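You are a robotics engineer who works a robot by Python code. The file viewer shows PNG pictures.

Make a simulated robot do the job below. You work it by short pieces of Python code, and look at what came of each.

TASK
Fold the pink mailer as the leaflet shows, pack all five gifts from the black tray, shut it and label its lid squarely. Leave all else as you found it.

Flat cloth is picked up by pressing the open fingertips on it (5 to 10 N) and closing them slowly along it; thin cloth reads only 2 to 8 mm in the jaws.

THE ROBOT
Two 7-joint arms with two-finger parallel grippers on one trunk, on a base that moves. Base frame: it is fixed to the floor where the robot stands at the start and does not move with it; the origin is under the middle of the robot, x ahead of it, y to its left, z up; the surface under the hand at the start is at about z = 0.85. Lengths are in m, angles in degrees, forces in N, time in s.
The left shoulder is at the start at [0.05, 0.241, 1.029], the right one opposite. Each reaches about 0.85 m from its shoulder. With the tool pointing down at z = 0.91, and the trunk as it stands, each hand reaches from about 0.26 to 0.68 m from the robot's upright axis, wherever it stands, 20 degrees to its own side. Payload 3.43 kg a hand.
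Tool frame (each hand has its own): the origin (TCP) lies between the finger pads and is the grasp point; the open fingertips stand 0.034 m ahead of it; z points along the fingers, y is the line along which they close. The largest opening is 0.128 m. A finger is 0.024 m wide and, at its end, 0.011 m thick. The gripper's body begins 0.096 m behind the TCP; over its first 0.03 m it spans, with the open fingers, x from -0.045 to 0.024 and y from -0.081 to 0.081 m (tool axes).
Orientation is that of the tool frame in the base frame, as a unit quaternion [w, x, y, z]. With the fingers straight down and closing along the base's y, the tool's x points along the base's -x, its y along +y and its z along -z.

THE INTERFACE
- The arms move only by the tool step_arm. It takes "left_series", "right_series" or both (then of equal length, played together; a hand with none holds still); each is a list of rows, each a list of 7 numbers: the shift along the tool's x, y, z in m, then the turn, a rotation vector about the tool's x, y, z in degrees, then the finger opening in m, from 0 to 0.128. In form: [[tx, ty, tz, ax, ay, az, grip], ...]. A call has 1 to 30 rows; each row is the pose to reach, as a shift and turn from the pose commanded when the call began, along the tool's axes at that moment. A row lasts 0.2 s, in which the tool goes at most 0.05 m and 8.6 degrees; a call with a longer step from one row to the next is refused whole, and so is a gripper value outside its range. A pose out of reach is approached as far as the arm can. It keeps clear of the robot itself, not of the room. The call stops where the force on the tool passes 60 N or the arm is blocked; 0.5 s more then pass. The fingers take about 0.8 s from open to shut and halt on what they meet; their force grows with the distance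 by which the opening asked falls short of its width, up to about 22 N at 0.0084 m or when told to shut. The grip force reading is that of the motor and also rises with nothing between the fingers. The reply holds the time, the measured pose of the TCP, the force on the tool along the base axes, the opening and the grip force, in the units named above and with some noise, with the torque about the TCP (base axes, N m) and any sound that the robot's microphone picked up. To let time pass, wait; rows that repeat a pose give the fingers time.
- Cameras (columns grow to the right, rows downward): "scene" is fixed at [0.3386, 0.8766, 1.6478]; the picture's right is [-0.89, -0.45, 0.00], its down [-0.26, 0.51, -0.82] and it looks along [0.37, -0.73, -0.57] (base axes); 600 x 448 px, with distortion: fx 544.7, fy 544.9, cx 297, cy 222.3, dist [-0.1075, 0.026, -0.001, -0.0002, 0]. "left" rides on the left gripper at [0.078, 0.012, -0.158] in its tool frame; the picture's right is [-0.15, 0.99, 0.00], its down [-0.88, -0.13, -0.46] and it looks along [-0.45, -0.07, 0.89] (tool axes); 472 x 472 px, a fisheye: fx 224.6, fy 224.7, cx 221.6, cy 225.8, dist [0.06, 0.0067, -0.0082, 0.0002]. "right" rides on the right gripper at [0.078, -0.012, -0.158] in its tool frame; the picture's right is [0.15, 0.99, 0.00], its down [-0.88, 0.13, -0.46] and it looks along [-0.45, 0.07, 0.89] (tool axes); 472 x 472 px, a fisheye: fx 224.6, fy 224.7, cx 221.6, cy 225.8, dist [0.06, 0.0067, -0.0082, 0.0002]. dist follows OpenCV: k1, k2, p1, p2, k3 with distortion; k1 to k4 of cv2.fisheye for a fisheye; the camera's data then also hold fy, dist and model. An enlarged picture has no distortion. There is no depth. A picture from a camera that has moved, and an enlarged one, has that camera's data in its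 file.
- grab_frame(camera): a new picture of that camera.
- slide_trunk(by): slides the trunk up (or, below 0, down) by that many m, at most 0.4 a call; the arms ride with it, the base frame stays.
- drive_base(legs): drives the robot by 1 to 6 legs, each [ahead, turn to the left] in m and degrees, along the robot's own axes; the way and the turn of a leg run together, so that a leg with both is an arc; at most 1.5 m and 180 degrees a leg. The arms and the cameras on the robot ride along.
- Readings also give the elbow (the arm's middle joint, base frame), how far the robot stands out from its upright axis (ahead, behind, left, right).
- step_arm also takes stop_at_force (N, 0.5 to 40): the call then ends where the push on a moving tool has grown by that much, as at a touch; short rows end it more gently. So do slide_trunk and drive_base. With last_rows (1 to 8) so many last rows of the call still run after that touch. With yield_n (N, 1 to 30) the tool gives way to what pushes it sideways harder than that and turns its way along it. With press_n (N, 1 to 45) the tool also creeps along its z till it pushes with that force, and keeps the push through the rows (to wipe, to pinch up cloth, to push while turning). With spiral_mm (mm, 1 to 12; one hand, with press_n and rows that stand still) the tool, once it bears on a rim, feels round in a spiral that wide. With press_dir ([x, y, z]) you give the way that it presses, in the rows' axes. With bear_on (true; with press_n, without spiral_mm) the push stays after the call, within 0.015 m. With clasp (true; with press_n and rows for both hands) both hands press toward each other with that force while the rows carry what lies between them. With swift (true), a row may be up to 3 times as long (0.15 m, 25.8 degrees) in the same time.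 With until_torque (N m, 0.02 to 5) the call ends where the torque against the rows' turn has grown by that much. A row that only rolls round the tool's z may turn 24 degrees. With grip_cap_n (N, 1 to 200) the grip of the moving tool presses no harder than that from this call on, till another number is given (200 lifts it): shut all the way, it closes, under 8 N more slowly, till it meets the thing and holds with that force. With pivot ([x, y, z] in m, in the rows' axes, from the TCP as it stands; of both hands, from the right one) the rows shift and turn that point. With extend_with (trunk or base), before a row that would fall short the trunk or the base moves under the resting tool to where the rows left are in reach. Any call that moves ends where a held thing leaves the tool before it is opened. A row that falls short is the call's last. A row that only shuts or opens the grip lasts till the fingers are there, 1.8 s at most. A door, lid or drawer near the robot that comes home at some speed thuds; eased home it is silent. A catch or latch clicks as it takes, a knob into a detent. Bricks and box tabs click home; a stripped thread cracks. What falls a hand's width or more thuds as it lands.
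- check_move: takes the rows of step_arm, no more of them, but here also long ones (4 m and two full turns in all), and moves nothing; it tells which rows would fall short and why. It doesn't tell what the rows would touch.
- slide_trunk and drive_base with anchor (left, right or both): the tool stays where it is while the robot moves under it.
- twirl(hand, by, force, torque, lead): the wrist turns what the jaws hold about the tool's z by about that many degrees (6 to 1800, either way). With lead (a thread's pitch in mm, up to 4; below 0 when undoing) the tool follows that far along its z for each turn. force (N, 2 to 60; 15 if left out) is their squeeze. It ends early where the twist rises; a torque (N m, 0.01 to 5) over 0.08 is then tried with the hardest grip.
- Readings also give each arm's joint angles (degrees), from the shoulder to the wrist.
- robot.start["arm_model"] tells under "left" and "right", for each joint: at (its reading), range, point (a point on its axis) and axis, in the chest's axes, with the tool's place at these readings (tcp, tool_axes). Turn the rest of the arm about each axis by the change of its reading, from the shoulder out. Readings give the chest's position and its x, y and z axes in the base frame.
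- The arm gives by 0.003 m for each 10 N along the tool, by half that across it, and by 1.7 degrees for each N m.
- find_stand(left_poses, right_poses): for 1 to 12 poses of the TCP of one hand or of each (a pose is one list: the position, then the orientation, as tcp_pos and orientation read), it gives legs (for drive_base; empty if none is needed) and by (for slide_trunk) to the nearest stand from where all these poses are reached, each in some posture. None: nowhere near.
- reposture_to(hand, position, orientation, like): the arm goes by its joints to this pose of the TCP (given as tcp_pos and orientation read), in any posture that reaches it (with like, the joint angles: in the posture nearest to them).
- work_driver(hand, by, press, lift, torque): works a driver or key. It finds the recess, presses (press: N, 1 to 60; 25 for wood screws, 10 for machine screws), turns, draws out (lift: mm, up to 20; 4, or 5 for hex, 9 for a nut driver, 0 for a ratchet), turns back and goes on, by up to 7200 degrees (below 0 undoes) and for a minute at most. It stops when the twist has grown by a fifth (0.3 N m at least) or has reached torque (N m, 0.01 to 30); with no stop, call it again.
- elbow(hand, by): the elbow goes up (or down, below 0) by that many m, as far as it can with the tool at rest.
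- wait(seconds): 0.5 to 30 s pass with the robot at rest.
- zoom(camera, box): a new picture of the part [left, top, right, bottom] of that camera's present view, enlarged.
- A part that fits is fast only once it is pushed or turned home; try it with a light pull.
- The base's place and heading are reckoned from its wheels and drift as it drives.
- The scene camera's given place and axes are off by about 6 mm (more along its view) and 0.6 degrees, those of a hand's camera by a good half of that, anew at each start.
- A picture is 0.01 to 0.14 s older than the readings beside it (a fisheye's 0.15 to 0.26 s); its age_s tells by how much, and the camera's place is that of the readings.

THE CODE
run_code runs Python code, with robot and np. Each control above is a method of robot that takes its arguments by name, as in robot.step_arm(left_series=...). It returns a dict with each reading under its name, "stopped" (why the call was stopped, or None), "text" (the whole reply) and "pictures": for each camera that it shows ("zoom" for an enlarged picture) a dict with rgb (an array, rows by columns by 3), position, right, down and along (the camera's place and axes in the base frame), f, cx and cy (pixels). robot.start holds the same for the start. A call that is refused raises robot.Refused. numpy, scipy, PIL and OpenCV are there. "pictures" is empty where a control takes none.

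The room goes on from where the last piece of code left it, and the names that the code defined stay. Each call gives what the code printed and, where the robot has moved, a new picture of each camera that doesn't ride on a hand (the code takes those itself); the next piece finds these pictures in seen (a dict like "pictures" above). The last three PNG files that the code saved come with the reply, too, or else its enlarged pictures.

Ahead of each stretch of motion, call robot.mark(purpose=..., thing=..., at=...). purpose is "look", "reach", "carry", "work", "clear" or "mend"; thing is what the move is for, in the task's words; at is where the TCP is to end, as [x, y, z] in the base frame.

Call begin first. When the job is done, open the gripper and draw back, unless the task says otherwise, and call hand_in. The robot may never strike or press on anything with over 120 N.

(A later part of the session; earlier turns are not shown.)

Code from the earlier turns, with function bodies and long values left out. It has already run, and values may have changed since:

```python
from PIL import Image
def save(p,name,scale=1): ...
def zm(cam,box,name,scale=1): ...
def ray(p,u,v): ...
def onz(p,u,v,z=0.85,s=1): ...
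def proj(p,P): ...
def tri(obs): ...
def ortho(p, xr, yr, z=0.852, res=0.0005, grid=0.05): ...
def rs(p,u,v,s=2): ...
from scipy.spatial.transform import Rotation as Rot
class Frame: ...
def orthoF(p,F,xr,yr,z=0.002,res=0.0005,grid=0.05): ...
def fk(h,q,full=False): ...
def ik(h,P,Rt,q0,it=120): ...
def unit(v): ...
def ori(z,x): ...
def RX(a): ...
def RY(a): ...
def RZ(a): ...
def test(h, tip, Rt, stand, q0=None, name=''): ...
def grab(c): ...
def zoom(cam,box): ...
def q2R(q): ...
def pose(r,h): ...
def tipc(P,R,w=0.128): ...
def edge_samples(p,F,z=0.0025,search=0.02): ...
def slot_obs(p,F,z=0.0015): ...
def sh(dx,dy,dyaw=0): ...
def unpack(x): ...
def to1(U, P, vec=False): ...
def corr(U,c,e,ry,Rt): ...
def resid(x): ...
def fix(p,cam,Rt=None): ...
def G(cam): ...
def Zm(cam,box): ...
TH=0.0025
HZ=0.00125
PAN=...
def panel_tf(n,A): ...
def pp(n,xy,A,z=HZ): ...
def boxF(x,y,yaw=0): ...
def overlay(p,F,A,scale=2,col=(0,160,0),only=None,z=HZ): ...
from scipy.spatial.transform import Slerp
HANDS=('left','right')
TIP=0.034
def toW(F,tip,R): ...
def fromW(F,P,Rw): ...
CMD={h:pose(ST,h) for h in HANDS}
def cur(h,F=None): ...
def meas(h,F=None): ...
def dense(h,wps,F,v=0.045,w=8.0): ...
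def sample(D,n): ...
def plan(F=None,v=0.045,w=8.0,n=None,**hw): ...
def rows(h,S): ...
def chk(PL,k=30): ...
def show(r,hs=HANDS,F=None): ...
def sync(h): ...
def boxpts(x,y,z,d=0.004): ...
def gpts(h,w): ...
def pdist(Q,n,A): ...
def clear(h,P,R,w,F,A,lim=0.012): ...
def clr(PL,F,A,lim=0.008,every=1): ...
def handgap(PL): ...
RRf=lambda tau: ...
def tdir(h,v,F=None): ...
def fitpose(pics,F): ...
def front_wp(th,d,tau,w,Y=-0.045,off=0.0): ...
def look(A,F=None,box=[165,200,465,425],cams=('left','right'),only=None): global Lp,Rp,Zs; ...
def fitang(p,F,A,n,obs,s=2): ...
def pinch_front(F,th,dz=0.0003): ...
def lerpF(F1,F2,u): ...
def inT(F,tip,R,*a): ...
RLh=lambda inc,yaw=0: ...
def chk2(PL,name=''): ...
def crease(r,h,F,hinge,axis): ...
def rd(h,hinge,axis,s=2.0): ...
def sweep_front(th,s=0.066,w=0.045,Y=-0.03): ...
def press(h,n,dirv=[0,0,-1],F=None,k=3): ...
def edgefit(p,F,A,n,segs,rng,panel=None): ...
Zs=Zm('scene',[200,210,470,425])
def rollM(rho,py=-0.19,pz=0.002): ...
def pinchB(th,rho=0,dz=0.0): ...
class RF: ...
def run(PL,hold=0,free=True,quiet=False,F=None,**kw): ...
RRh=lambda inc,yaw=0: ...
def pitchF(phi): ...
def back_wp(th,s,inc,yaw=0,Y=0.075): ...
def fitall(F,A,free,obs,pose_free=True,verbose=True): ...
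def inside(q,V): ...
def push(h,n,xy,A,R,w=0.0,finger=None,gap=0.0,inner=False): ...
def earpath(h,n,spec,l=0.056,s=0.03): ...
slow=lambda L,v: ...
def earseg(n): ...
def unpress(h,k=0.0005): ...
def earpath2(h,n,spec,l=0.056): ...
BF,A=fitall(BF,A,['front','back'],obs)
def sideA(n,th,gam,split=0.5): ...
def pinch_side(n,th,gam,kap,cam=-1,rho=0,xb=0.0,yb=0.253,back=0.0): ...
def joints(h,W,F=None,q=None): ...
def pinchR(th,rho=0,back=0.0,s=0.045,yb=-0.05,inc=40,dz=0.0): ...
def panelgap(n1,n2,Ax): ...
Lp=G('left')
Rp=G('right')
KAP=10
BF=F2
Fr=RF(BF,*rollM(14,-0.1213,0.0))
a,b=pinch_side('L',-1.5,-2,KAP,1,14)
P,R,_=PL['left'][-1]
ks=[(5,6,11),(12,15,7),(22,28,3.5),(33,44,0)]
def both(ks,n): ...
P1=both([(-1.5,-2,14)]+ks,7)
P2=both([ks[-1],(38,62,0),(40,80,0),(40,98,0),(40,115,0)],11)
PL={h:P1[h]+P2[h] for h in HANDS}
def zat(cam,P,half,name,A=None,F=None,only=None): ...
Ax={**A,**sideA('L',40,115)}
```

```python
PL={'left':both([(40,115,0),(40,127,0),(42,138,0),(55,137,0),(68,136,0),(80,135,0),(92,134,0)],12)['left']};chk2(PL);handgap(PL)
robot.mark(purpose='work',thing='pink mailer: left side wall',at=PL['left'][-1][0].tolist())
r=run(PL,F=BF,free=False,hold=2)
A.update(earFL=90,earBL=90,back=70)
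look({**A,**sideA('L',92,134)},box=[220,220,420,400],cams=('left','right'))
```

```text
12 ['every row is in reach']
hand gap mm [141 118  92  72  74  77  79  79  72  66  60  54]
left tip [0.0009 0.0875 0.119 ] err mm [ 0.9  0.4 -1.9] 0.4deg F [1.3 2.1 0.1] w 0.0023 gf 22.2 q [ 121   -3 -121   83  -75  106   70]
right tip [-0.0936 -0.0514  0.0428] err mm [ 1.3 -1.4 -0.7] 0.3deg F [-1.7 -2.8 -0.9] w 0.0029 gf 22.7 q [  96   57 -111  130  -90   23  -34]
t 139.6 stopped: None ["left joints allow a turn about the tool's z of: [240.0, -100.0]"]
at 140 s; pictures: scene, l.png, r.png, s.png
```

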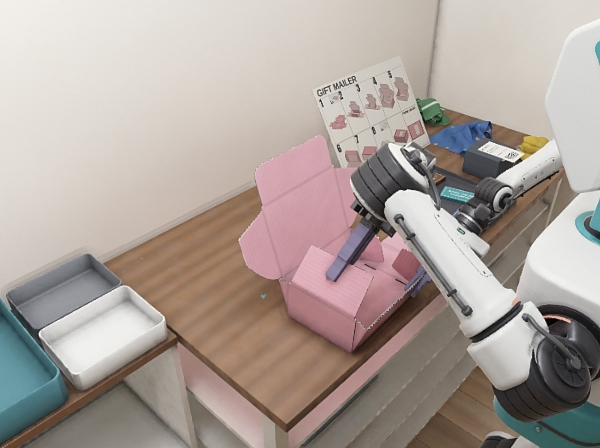

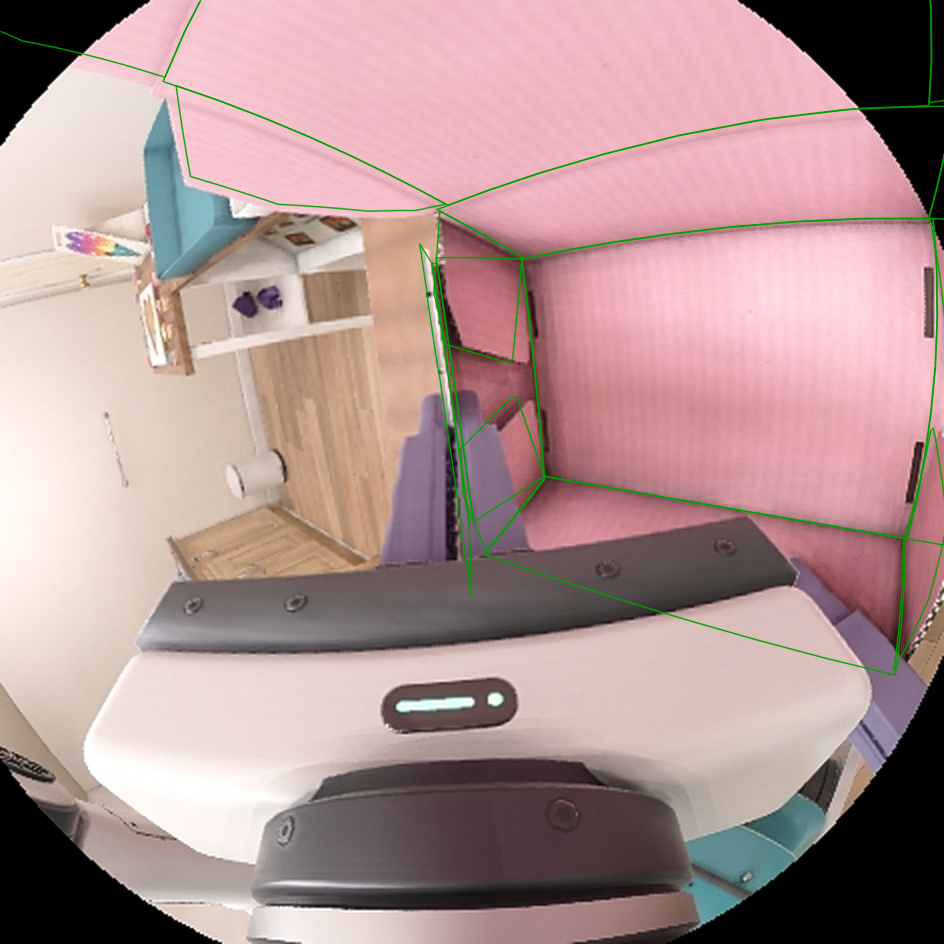

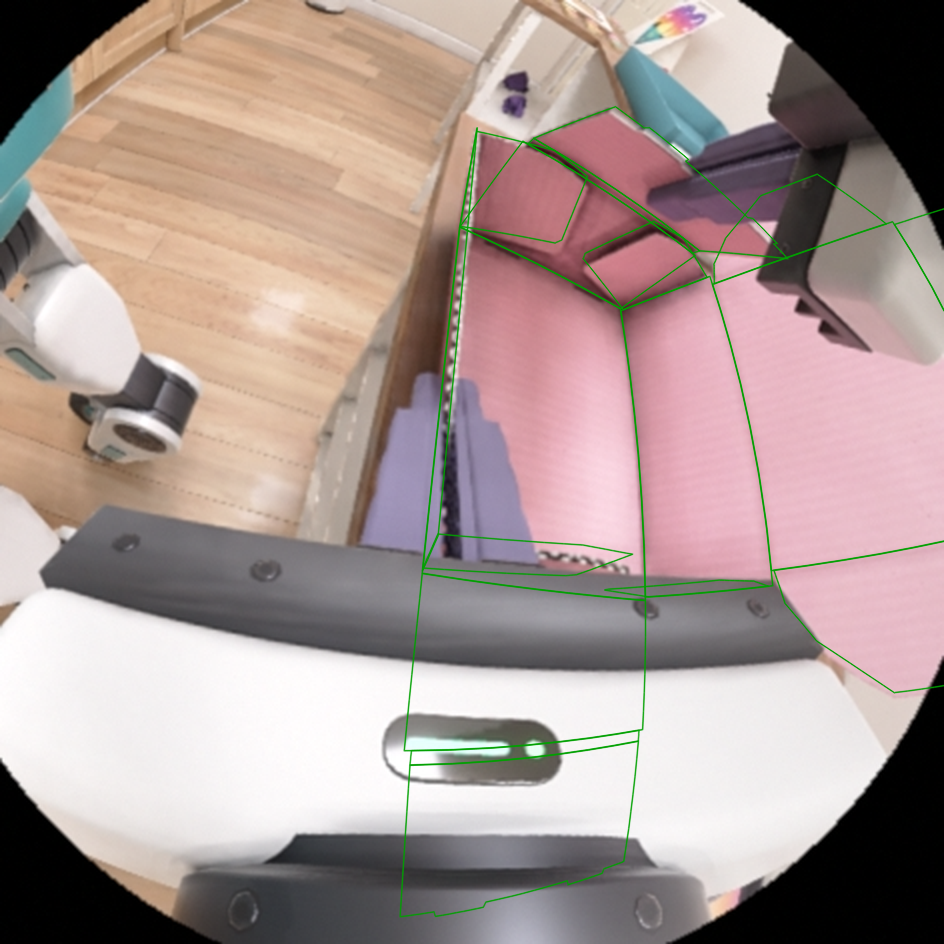

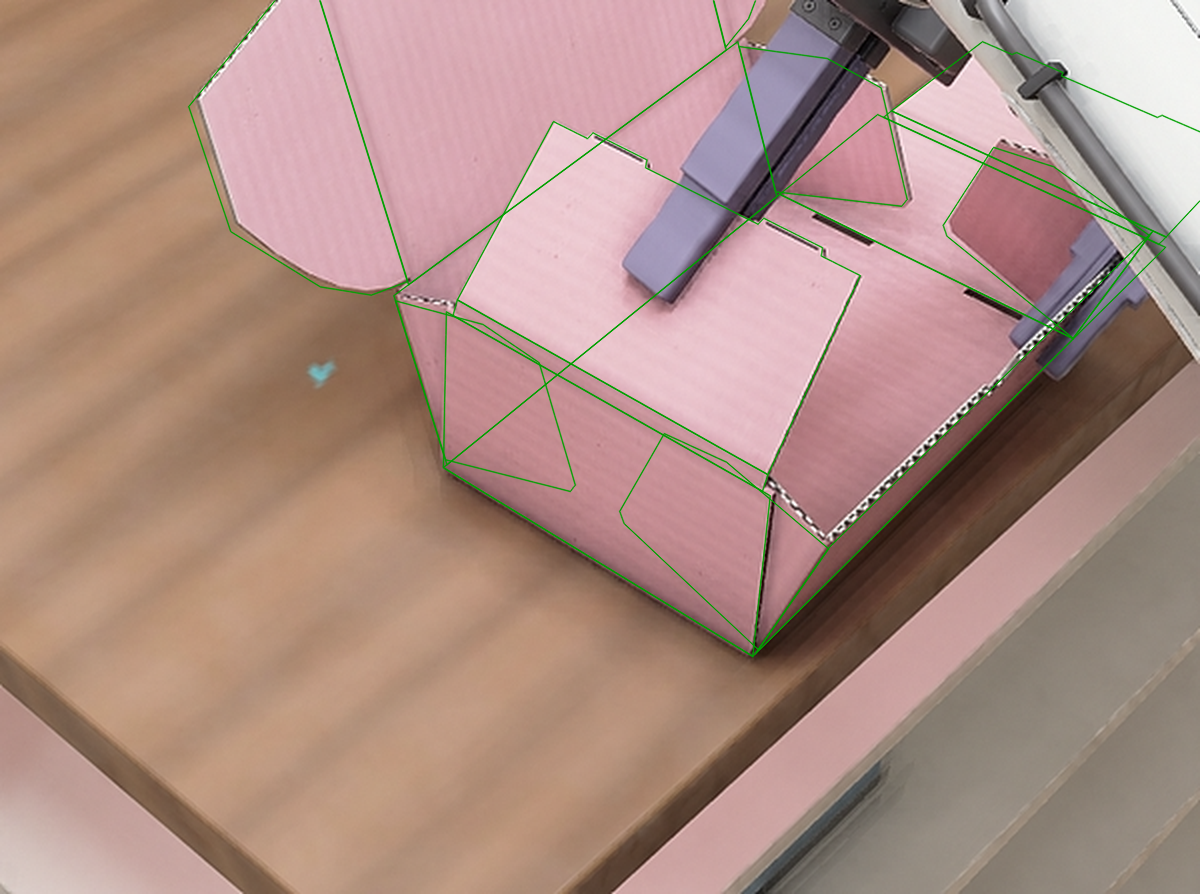

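```python
def ear2(bF,bB,l=0.061):
    Ax={'front':90-bF,'back':90-bB,'earFR':90,'earBR':90};s=np.interp(l,[0.049,0.075],[0.0765,0.0635])
    f=pp('earFR',[-0.0795-s,-0.119-l],Ax)[0];b=pp('earBR',[0.0795+s,-0.119-l],Ax)[0]
    R=RY(-2)@RRh(86);return ((f+b)/2,R,max(0.004,b[0]-f[0]-0.018))
print([ear2(x,x) for x in(21,0)])
PLl={'left':both([(92,134,0),(75,122,0),(57,106,0)],6)['left']}
a,b=pinchR(70);e=ear2(23,20)
wr=[(a,b,0.025),(pinchR(69,back=0.075)[0],b,0.03,0.035),(np.array([-0.06,-0.125,0.125]),Slerp([0,1],Rot.from_matrix([b,e[1]]))(0.5).as_matrix(),0.055),(e[0]+[0,0,0.016],e[1],e[2])]
PLr=plan(F=BF,right=wr);chk2(PLr)
Ax={**A,**sideA('L',57,106),'front':68}
clr(PLr,BF,Ax,0.008)
sv=dict(CMD);CMD['left']=PLl['left'][-1][:2];handgap(PLr);CMD.update(sv)
chk2(plan(F=BF,right=wr+[ear2(0,0)]))
print(clear('right',*toW(BF,*ear2(0,0)[:2]),0.019,BF,{**Ax,'front':90,'back':90},0.02),clear('left',*PLl['left'][-1],BF,{**Ax,'front':90,'back':90},0.03))
```

```text
[(array([ 0.    , -0.119 ,  0.0889]), array([[-0.0024,  0.9994,  0.0348],
       [ 0.9976,  0.    ,  0.0698],
       [ 0.0697,  0.0349, -0.997 ]]), np.float64(0.07763306885322878)), (array([ 0.    , -0.119 ,  0.0718]), array([[-0.0024,  0.9994,  0.0348],
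       [ 0.9976,  0.    ,  0.0698],
       [ 0.0697,  0.0349, -0.997 ]]), np.float64(0.019000000000000034))]
 10 ['right hand would fall short: row 8, 9, 10 (row 8: the arm would meet the other arm; short by 0.011 m and 4.0 degrees; the last pose is in reach with the trunk moved by -0.25 m']
right 0 ['f+-earFR 5']
right 1 ['f+-earFR 5']
right 2 ['f+-earFR 5']
right 3 ['f+-earFR 8', 'f--front 6']
hand gap mm [181 184 189 186 182 170 146 122  90  58]
 12 ['right hand would fall short: row 8, 9, 10, 11, 12 (row 8: the arm would meet the other arm; short by 0.014 m and 5.0 degrees; the last pose is in reach with the trunk moved by 0.1 m']
['body-lid 8', 'body-tuck 9', 'body-flapR 8', 'f+-earFR 15', 'f+-earBR -0', 'f--earFR -0', 'f--earBR 14'] ['cam-tuck 0', 'f+-innerL -1', 'f--innerL -1']
at 140 s; pictures: scene
```

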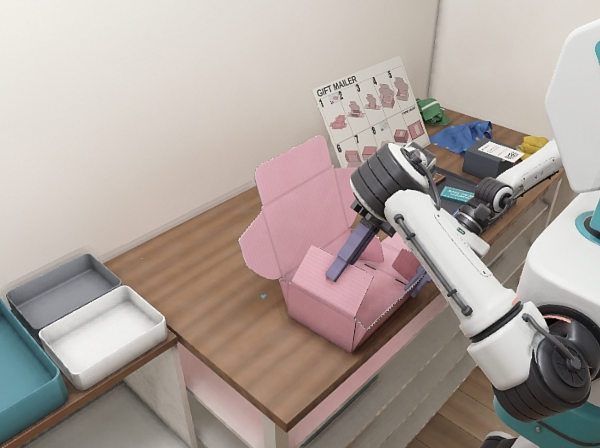

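```python
import inspect
print(PAN);print(TIP,TH,HZ,KAP)
A={'front':70,'back':70,'lid':0,'earFR':92,'earBR':88,'earFL':100,'earBL':100,**sideA('L',92,134)}
look(A)
```

```text
{'base': (None, None, None, [(-0.0795, -0.1213), (0.0795, -0.1213), (0.0795, 0.1213), (-0.0795, 0.1213)]), 'front': ('base', (-0.0795, 0), (0, 1, 0), [(-0.0795, -0.12), (-0.161, -0.12), (-0.161, 0.12), (-0.0795, 0.12)]), 'back': ('base', (0.0795, 0), (0, -1, 0), [(0.0795, -0.119), (0.1615, -0.119), (0.1615, 0.119), (0.0795, 0.119)]), 'lid': ('back', (0.1615, 0), (0, -1, 0), [(0.1615, -0.11), (0.3135, -0.11), (0.3135, 0.11), (0.1615, 0.11)]), 'tuck': ('lid', (0.3135, 0), (0, -1, 0), [(0.3135, -0.107), (0.372, -0.107), (0.385, -0.102), (0.3905, -0.088), (0.3905, 0.088), (0.385, 0.102), (0.372, 0.107), (0.3135, 0.107)]), 'earFL': ('front', (0, 0.119), (1, 0, 0), [(-0.082, 0.119), (-0.082, 0.19), (-0.086, 0.194), (-0.143, 0.194), (-0.156, 0.168), (-0.159, 0.119)]), 'earBL': ('back', (0, 0.119), (1, 0, 0), [(0.082, 0.119), (0.082, 0.19), (0.086, 0.194), (0.143, 0.194), (0.156, 0.168), (0.159, 0.119)]), 'sideL': ('base', (0, 0.1213), (1, 0, 0), [(-0.0795, 0.1213), (-0.0795, 0.205), (0.0795, 0.205), (0.0795, 0.1213)]), 'spineL': ('sideL', (0, 0.205), (1, 0, 0), [(-0.076, 0.205), (-0.076, 0.212), (0.076, 0.212), (0.076, 0.205)]), 'innerL': ('spineL', (0, 0.212), (1, 0, 0), [(-0.076, 0.212), (-0.0735, 0.293), (-0.056, 0.293), (-0.055, 0.296), (-0.028, 0.296), (-0.027, 0.293), (0.027, 0.293), (0.028, 0.296), (0.055, 0.296), (0.056, 0.293), (0.0735, 0.293), (0.076, 0.212)]), 'flapL': ('lid', (0, 0.11), (1, 0, 0), [(0.163, 0.11), (0.168, 0.13), (0.185, 0.153), (0.228, 0.1854), (0.282, 0.1854), (0.308, 0.11)]), 'earFR': ('front', (0, -0.119), (-1, 0, 0), [(-0.082, -0.119), (-0.082, -0.19), (-0.086, -0.194), (-0.143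, -0.194), (-0.156, -0.168), (-0.159, -0.119)]), 'earBR': ('back', (0, -0.119), (-1, 0, 0), [(0.082, -0.119), (0.082, -0.19), (0.086, -0.194), (0.143, -0.194), (0.156, -0.168), (0.159, -0.119)]), 'sideR': ('base', (0, -0.1213), (-1, 0, 0), [(-0.0795, -0.1213), (-0.0795, -0.205), (0.0795, -0.205), (0.0795, -0.1213)]), 'spineR': ('sideR', (0, -0.205), (-1, 0, 0), [(-0.076, -0.205), (-0.076, -0.212), (0.076, -0.212), (0.076, -0.205)]), 'innerR': ('spineR', (0, -0.212), (-1, 0, 0), [(-0.076, -0.212), (-0.0735, -0.293), (-0.056, -0.293), (-0.055, -0.296), (-0.028, -0.296), (-0.027, -0.293), (0.027, -0.293), (0.028, -0.296), (0.055, -0.296), (0.056, -0.293), (0.0735, -0.293), (0.076, -0.212)]), 'flapR': ('lid', (0, -0.11), (-1, 0, 0), [(0.163, -0.11), (0.168, -0.13), (0.185, -0.153), (0.228, -0.1854), (0.282, -0.1854), (0.308, -0.11)])}
0.034 0.0025 0.00125 10
at 140 s; pictures: l.png, r.png, s.png
```

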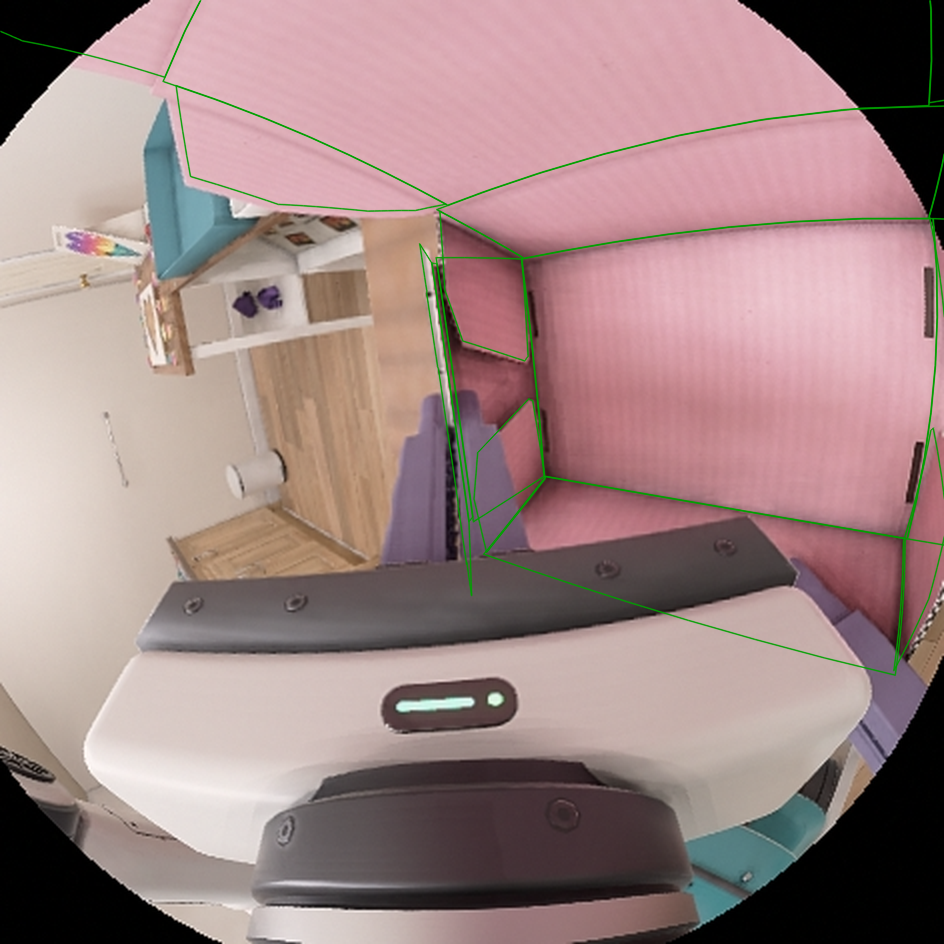

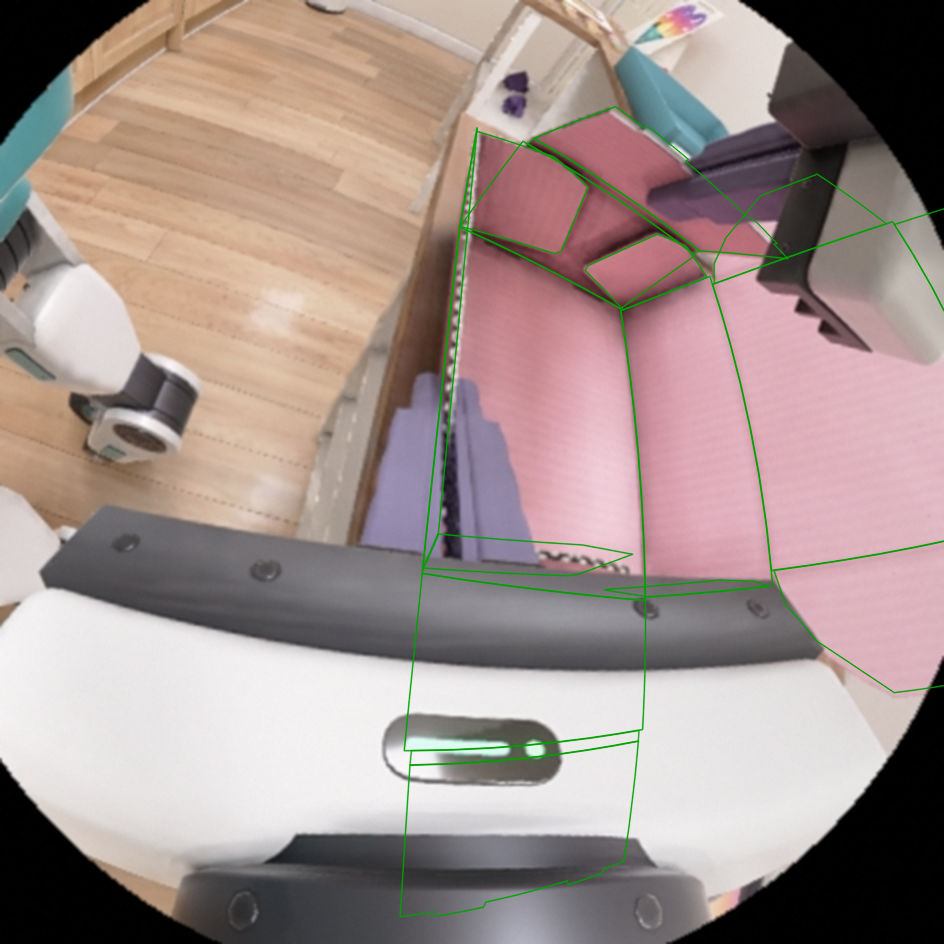

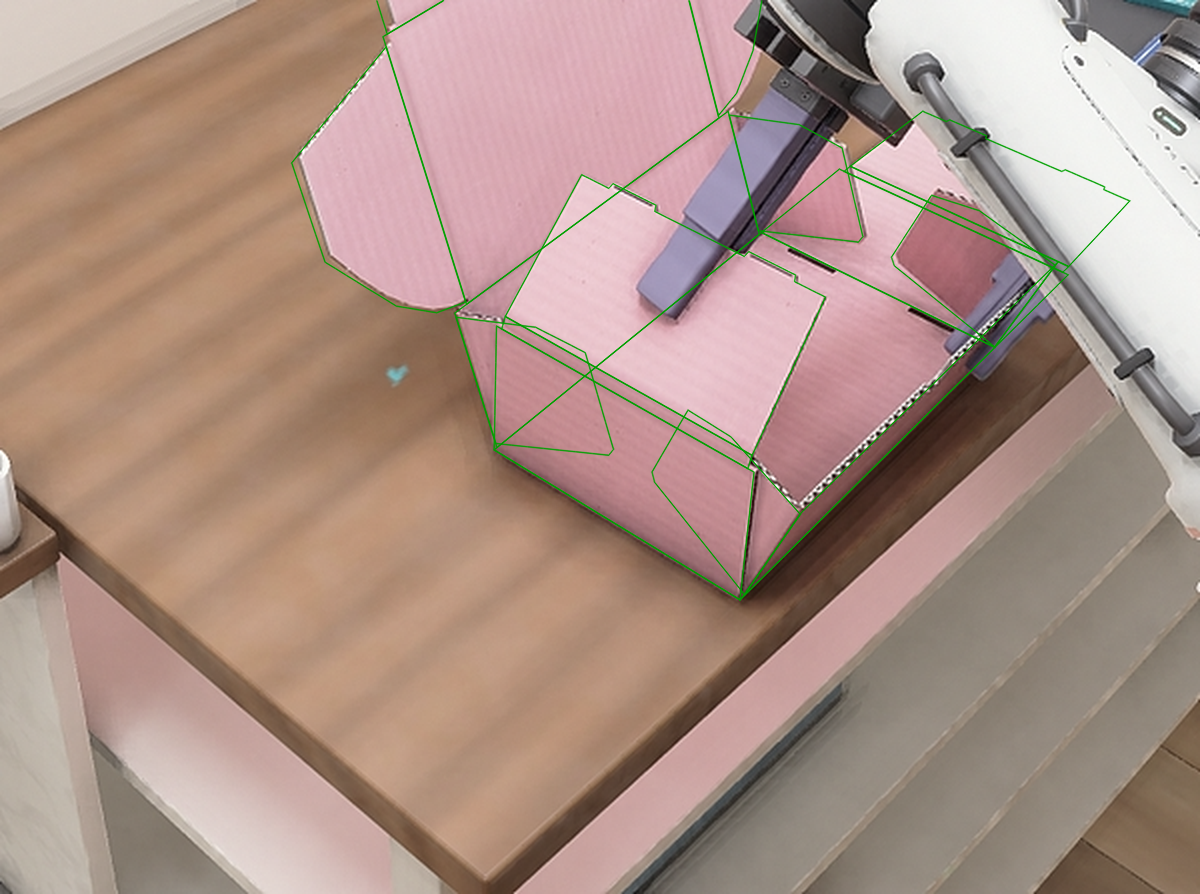

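```python
def Rstr(kap,cam=1,lean=0):
    k=np.radians(kap);return RX(lean)@ori([np.sin(k),0,-np.cos(k)],[cam,0,0])
def strad(n,th,gam,d,yout,R,xb=0.0,gap=0.0):
    s=1 if n=='L' else -1;h='left' if n=='L' else 'right';Ax=sideA(n,th,gam)
    fin='f+' if R[1,1]*s<0 else 'f-';w=0.06
    for _ in range(8):
        tip,_,_=push(h,'inner'+n,(xb,s*(0.212+d)),Ax,R,w,fin,gap)
        w=float(np.clip(w+(yout-(s*tip[1]+w/2)),0.004,0.125))
    return (tip,R,w)
Rk=Rstr(25)
for th,gam,d,yo in [(57,106,0.05,0.23),(68,129,0.05,0.2),(79,152,0.05,0.18),(90,175,0.051,0.16),(90,190,0.053,0.155),(90,205,0.055,0.14),(90,220,0.057,0.126),(90,235,0.059,0.1226),(90,250,0.06,0.1226),(90,262,0.06,0.1226),(90,270,0.06,0.1226)]:
    t,R,w=strad('L',th,gam,d,yo,Rk)
    for bk in (70,90):
        Ax={**A,'front':90,'back':bk,**sideA('L',th,gam)}
        print(th,gam,bk,t,round(w,4),clear('left',*toW(BF,t,R),w,BF,Ax,0.008))
```

```text
57 106 70 [0.     0.1986 0.1288] 0.0628 ['f+-innerL 0']
57 106 90 [0.     0.1986 0.1288] 0.0628 ['f+-innerL 0']
68 129 70 [0.     0.1661 0.1304] 0.0678 ['f+-innerL 0']
68 129 90 [0.     0.1661 0.1304] 0.0678 ['f+-innerL 0']
79 152 70 [0.     0.1396 0.1207] 0.0809 ['f+-innerL 0']
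79 152 90 [0.     0.1396 0.1207] 0.0809 ['f+-innerL 0']
90 175 70 [0.     0.1157 0.1014] 0.0886 ['f+-innerL 0']
90 175 90 [0.     0.1157 0.1014] 0.0886 ['f+-innerL 0']
90 190 70 [0.     0.1113 0.0873] 0.0875 ['f+-innerL -0']
90 190 90 [0.     0.1113 0.0873] 0.0875 ['f+-innerL -0']
90 205 70 [0.     0.1036 0.0727] 0.0728 ['f+-innerL -0']
90 205 90 [0.     0.1036 0.0727] 0.0728 ['f+-innerL -0']
90 220 70 [0.     0.0985 0.0577] 0.0551 ['f+-innerL 0', 'f--sideL 3', 'f--spineL 3']
90 220 90 [0.     0.0985 0.0577] 0.0551 ['f+-innerL 0', 'f--sideL 3', 'f--spineL 3']
90 235 70 [0.     0.1008 0.0435] 0.0436 ['f+-innerL 0', 'f--sideL 0', 'f--spineL 0', 'f--innerL 7']
90 235 90 [0.     0.1008 0.0435] 0.0436 ['f+-innerL 0', 'f--sideL 0', 'f--spineL 0', 'f--innerL 7']
90 250 70 [0.     0.1071 0.0324] 0.0309 ['f+-innerL -0', 'f--sideL 0', 'f--spineL 0', 'f--innerL 7']
90 250 90 [0.     0.1071 0.0324] 0.0309 ['f+-innerL -0', 'f--sideL 0', 'f--spineL 0', 'f--innerL 7']
90 262 70 [0.     0.1134 0.027 ] 0.0185 ['f+-earFL 1', 'f+-earBL 1', 'f+-innerL 0', 'f--sideL 0', 'f--spineL 0', 'f--innerL 7']
90 262 90 [0.     0.1134 0.027 ] 0.0185 ['f+-earFL 1', 'f+-earBL 1', 'f+-innerL 0', 'f--sideL 0', 'f--spineL 0', 'f--innerL 7']
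90 270 70 [0.     0.1178 0.0249] 0.0096 ['f+-earFL -1', 'f+-earBL 1', 'f+-sideL 7', 'f+-spineL 0', 'f+-innerL 0', 'f--sideL 0', 'f--spineL 0', 'f--innerL 7']
90 270 90 [0.     0.1178 0.0249] 0.0096 ['f+-earFL -1', 'f+-earBL -1', 'f+-sideL 7', 'f+-spineL 0', 'f+-innerL 0', 'f--sideL 0', 'f--spineL 0', 'f--innerL 7']
at 140 s; pictures: none, as the robot has not moved
```

```python
ks=np.array([(92,134),(75,122),(57,106)],float);u=np.linspace(0,2,7)[1:]
K=np.stack([np.interp(u,[0,1,2],ks[:,j]) for j in range(2)],1);fr=[72,76,81,85,88,90]
PL={'left':[(*toW(BF,*pinch_side('L',a,b,KAP,1)),0.0) for a,b in K],'right':[(*toW(BF,*pinchR(f)),0.0) for f in fr]}
Af=lambda i:{**A,'front':fr[i],**sideA('L',*K[i])}
clr(PL,BF,Af,0.004);handgap(PL);chk2(PL)
t0,R0=pinch_side('L',57,106,KAP,1);t1,_=pinch_side('L',57,106,KAP,1,back=0.056)
t2,_,w2=strad('L',57,106,0.05,0.23,Rk,gap=0.008)
print(t0,t1,t2)
joints('left',[(t0,R0),(t1,R0),(t2,Rk),strad('L',90,175,0.05,0.16,Rk),strad('L',90,270,0.06,0.1226,Rk)]);joints('right',[pinchR(90)])
```

```text
left 0 ['f+-innerL -1', 'f--innerL -1']
left 1 ['f+-innerL -1', 'f--innerL -1']
left 2 ['f+-innerL -1', 'f--innerL -1']
left 3 ['f+-innerL -1', 'f--innerL -1']
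left 4 ['f+-innerL -1', 'f--innerL -1']
left 5 ['f+-innerL -1', 'f--innerL -1']
right 0 ['f+-front -1', 'f--front -1']
right 1 ['f+-front -1', 'f--front -1']
right 2 ['f+-front -1', 'f--front -1']
right 3 ['f+-front -1', 'f--front -1']
right 4 ['f+-front -1', 'f--front -1']
right 5 ['f+-front -1', 'f--front -1']
hand gap mm [ 77  89 101 113 133 158]
 6 ['every row is in reach']
[0.     0.1566 0.1178] [-0.0097  0.1414  0.1708] [0.     0.2025 0.131 ]
  q [ 121   33 -109  105  -80   94   68] err 0.000 0.0 elbow [-0.28  0.35  0.4 ] wrist [-0.15  0.08  0.37]
  q [ 128   30 -109  102  -73   97   67] err 0.000 0.0 elbow [-0.3   0.33  0.44] wrist [-0.16  0.07  0.43]
  q [112  62 -93 125 -95  88  67] err 0.000 0.0 elbow [-0.36  0.46  0.33] wrist [-0.22  0.2   0.38]
  q [111  45 -97 123 -99  84  82] err 0.000 0.0 elbow [-0.3   0.4   0.35] wrist [-0.22  0.11  0.35]
  q [  98   46  -99  126 -112   81   86] err 0.000 0.0 elbow [-0.29  0.4   0.3 ] wrist [-0.22  0.11  0.27]
  q [ 73  50 -79 114 -70  51 -41] err 0.000 0.0 elbow [-0.32 -0.52  0.21] wrist [-0.16 -0.26  0.22]
at 140 s; pictures: scene
```

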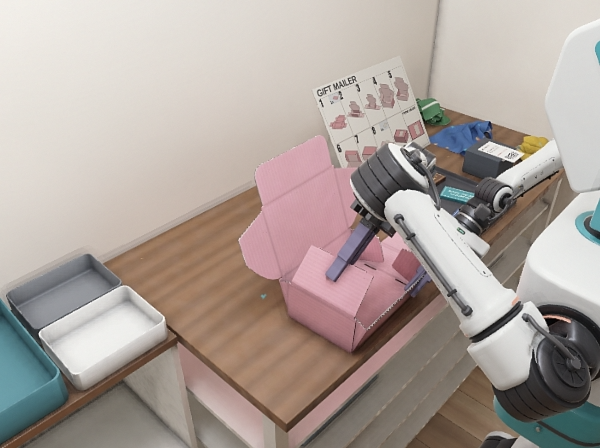

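```python
robot.mark(purpose='work',thing='pink mailer: front wall upright',at=[float(x) for x in PL['right'][-1][0]])
r=run(PL,free=False,F=BF)
robot.mark(purpose='reach',thing='pink mailer: left inner wall',at=[float(x) for x in toW(BF,t2,Rk)[0]])
r=run({'left':[(*CMD['left'],0.03)]},quiet=True,free=False,F=BF)
Rm_=Slerp([0,1],Rot.from_matrix([R0,Rk]))(0.7).as_matrix()
PL=plan(F=BF,v=0.03,left=[(t1,R0,0.04),([-0.005,0.2,0.176],Rm_,0.063),([0,0.212,0.16],Rk,0.063)])
r=run(PL,F=BF)
A={**A,'front':90,'earFL':88,'earBL':80,**sideA('L',57,106)}
look(A)
```

```text
left tip [0.     0.1564 0.1174] err mm [ 0.  -0.2 -0.4] 0.3deg F [1.1 0.5 0.8] w 0.0023 gf 21.9 q [ 126   32 -116  105  -77   89   67]
right tip [-0.0797 -0.0507  0.0468] err mm [-0.2 -0.7  0.5] 0.5deg F [ 0.  -0.1 -1. ] w 0.0029 gf 22.2 q [  91   50 -101  114  -58   40  -49]
t 141.3 stopped: None ["left joints allow a turn about the tool's z of: [240.0, -110.0]", "right joints allow a turn about the tool's z of: [270.0, -130.0]"]
left tip [0.0004 0.2132 0.1569] err mm [ 0.2  0.5 -1.2] 0.3deg F [-0.5  0.3  0.3] w 0.0666 gf 0.0 q [ 135   60 -114  123  -86   80   63]
right tip [-0.0795 -0.0506  0.0471] err mm [-0.  -0.6  0.9] 0.5deg F [0.2 0.3 1.1] w 0.0029 gf 21.8 q [  91   50 -101  114  -58   40  -49]
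t 143.8 stopped: None ["left joints allow a turn about the tool's z of: [230.0, -110.0]"]
at 144 s; pictures: scene, l.png, r.png, s.png
```

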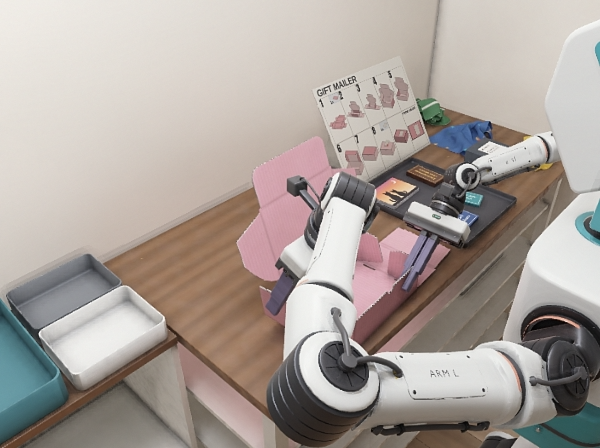

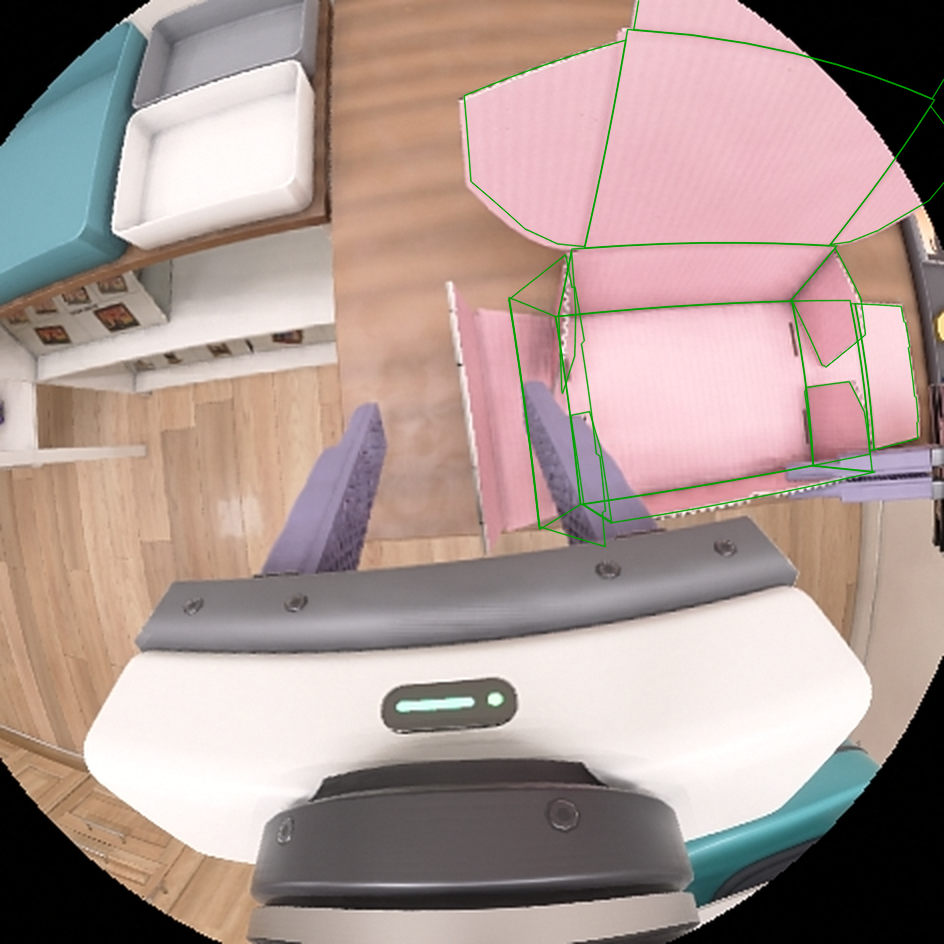

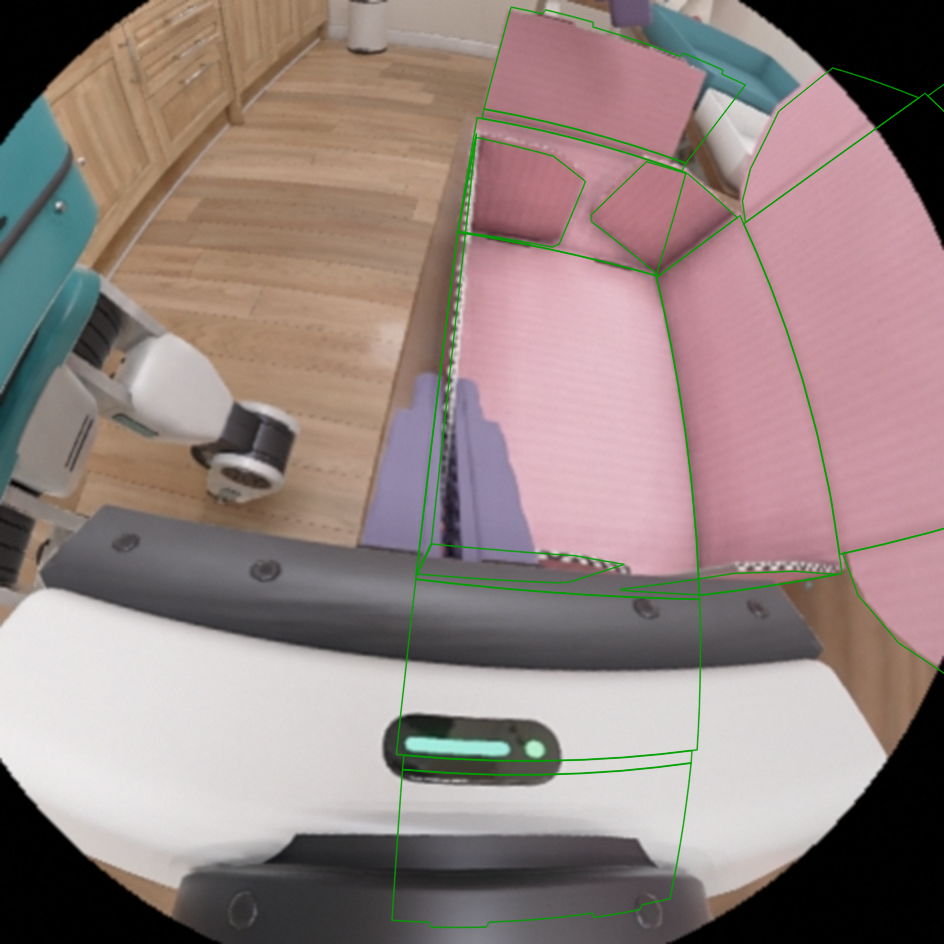

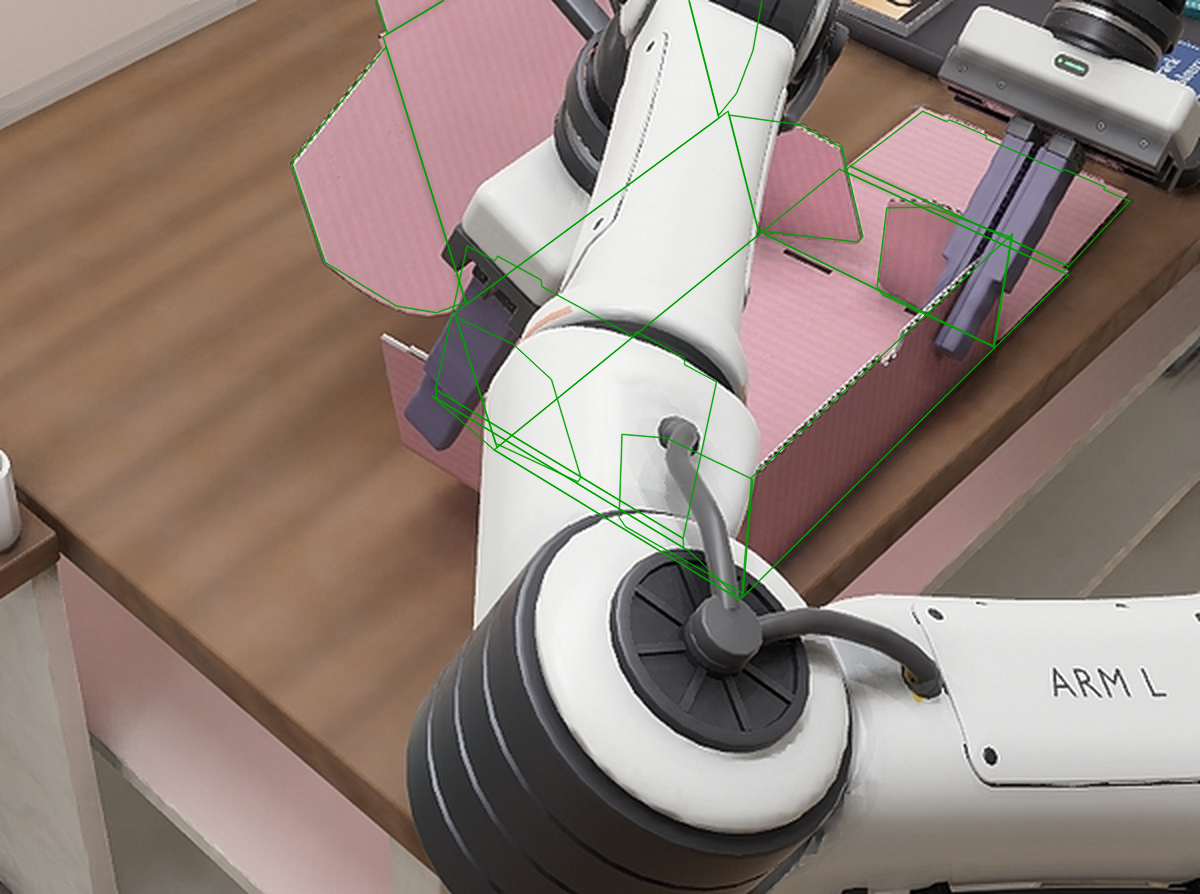

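```python
obs=[(Lp,'innerL',(0.0735,0.293),(449,284)),(Lp,'sideL',(0.0795,0.205),(479,310)),(Lp,'innerL',(-0.0735,0.293),(487,552)),(Zs,'innerL',(0.0735,0.293),(383,336)),(Zs,'sideL',(0.0795,0.205),(403,443)),(Rp,'innerL',(0.0735,0.293),(706,71)),(Rp,'innerL',(-0.0735,0.293),(514,11))]
_,A2=fitall(BF,A,['sideL','spineL','innerL'],obs,pose_free=False)
look(A2)
```

```text
pose [-0.095 -0.     0.   ] 3.0 {'sideL': np.float64(38.3), 'spineL': np.float64(24.8), 'innerL': np.float64(16.4)} res [ 1 -5  0 -2 -1  2 -1 -1  2  1 -1  1 -9  1]
at 144 s; pictures: l.png, r.png, s.png
```

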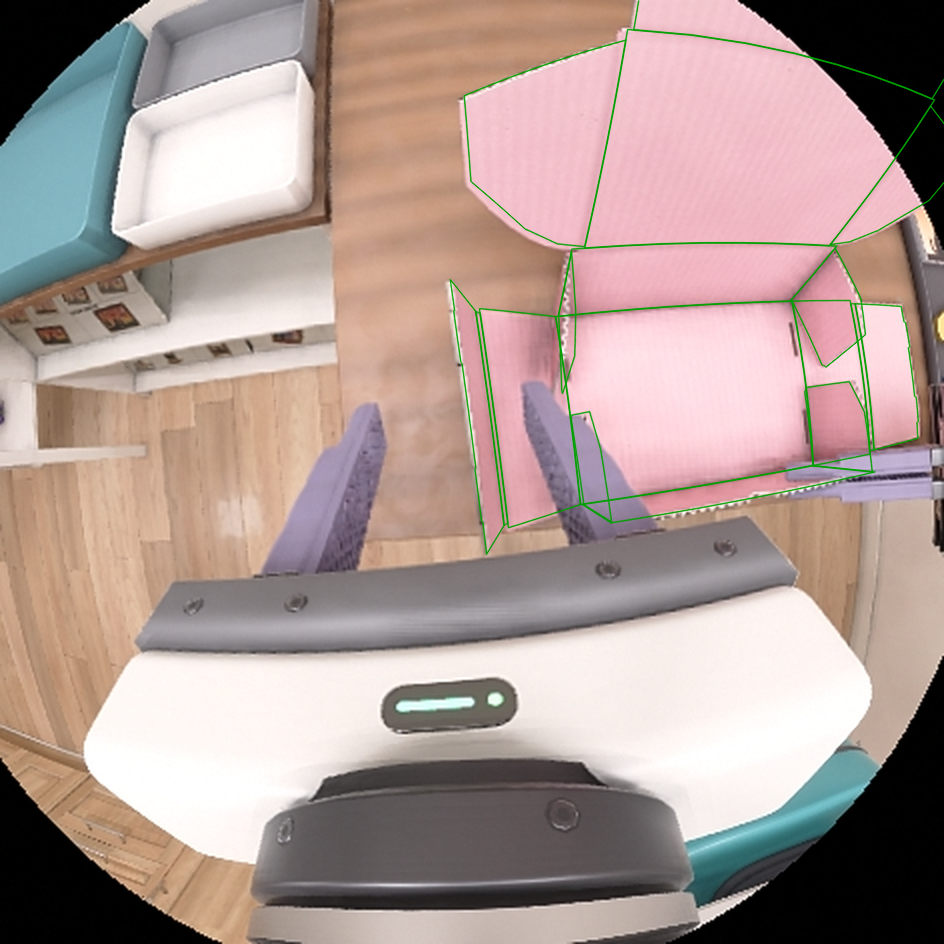

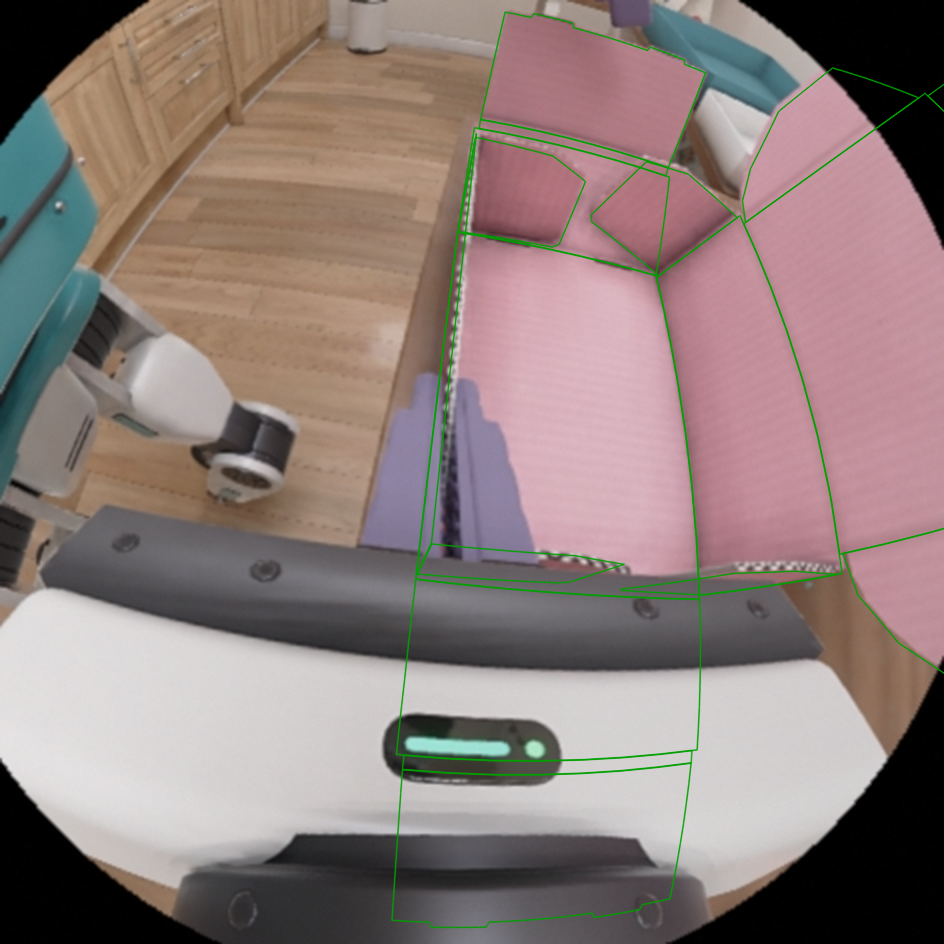

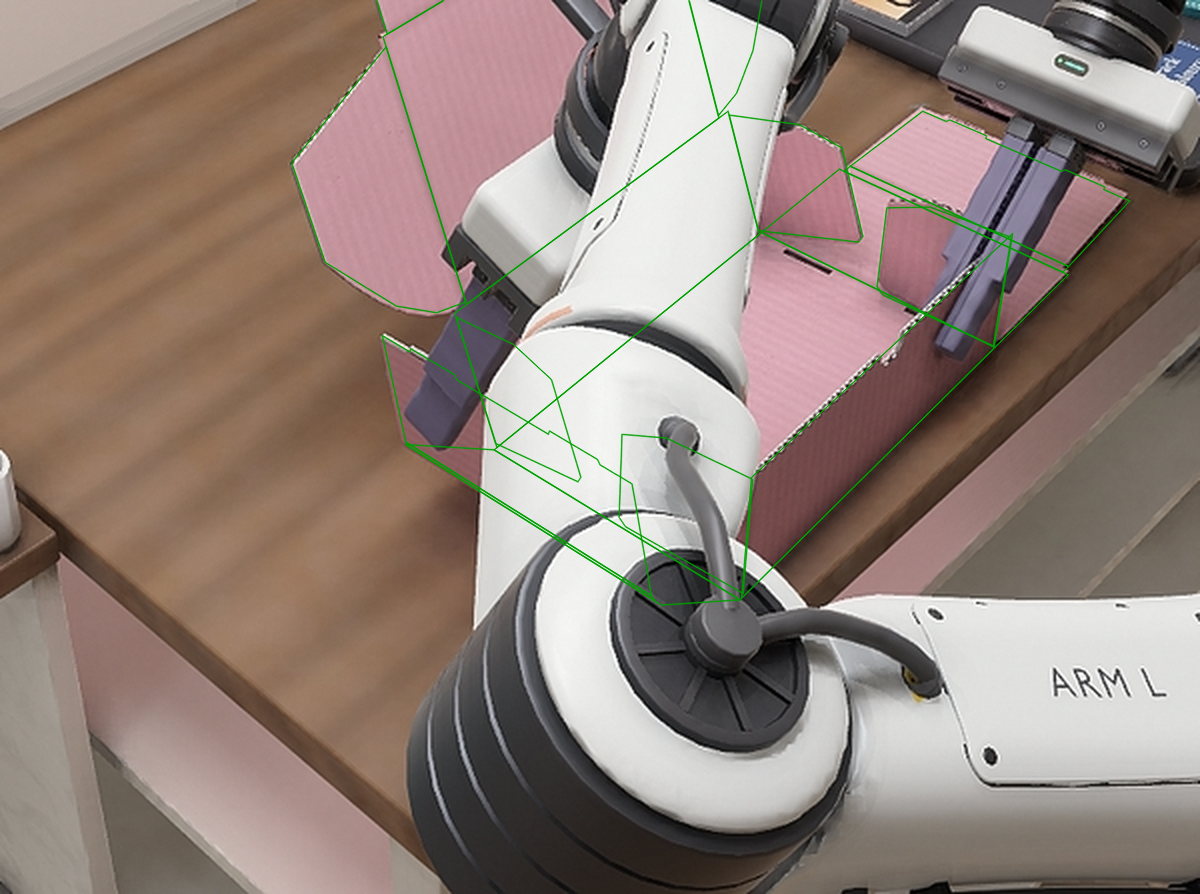

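```python
A=A2
KP=[(44,91,0.055,0.275),(52,107,0.055,0.25),(62,127,0.054,0.22),(73,148,0.054,0.19),(83,167,0.054,0.168),(89,182,0.055,0.158),(90,190,0.056,0.155)]
t3,_,w3=strad('L',38.3,79.5,0.055,0.30,Rk,gap=0.007);print(t3,w3)
W=[([0,t3[1],0.152],Rk,w3,0.035),(t3,Rk,w3,0.03)]+[(*strad('L',a,b,d,y,Rk),0.02) for a,b,d,y in KP]
for w_ in W: print(np.round(w_[0],4),round(w_[2],4))
PL=plan(F=BF,left=W);chk2(PL);handgap(PL)
robot.mark(purpose='work',thing='pink mailer: left inner wall over',at=[float(x) for x in PL['left'][-1][0]])
r=run(PL,F=BF,free=False)
A={**A,'earFL':90,'earBL':92,'back':83,**sideA('L',90,190)}
look(A)
```

```text
[0.     0.2647 0.1088] 0.07055948965004277
[0.     0.2647 0.152 ] 0.0706
[0.     0.2647 0.1088] 0.0706
[0.     0.2375 0.1211] 0.0749
[0.     0.2106 0.1292] 0.0789
[0.     0.1799 0.1307] 0.0802
[0.     0.1486 0.1239] 0.0828
[0.     0.1248 0.1096] 0.0864
[0.     0.1128 0.0944] 0.0904
[0.     0.1098 0.0867] 0.0904
 12 ['every row is in reach']
hand gap mm [268 278 271 255 238 221 203 185 166 147 129 115]
left tip [0.0025 0.1169 0.1041] err mm [ 2.5  7.2 17.4] 2.1deg F [ 2.  26.5 32.3] w 0.085 gf 0.1 q [ 126   42 -115  124  -94   72   85]
right tip [-0.0801 -0.0577  0.0458] err mm [-0.6 -7.7 -0.5] 1.2deg F [ -2.  -19.7  -4. ] w 0.0028 gf 22.1 q [  92   52 -102  115  -58   39  -48]
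t 146.7 stopped: None ["left joints allow a turn about the tool's z of: [250.0, -80.0]"]
at 147 s; pictures: scene, l.png, r.png, s.png
```

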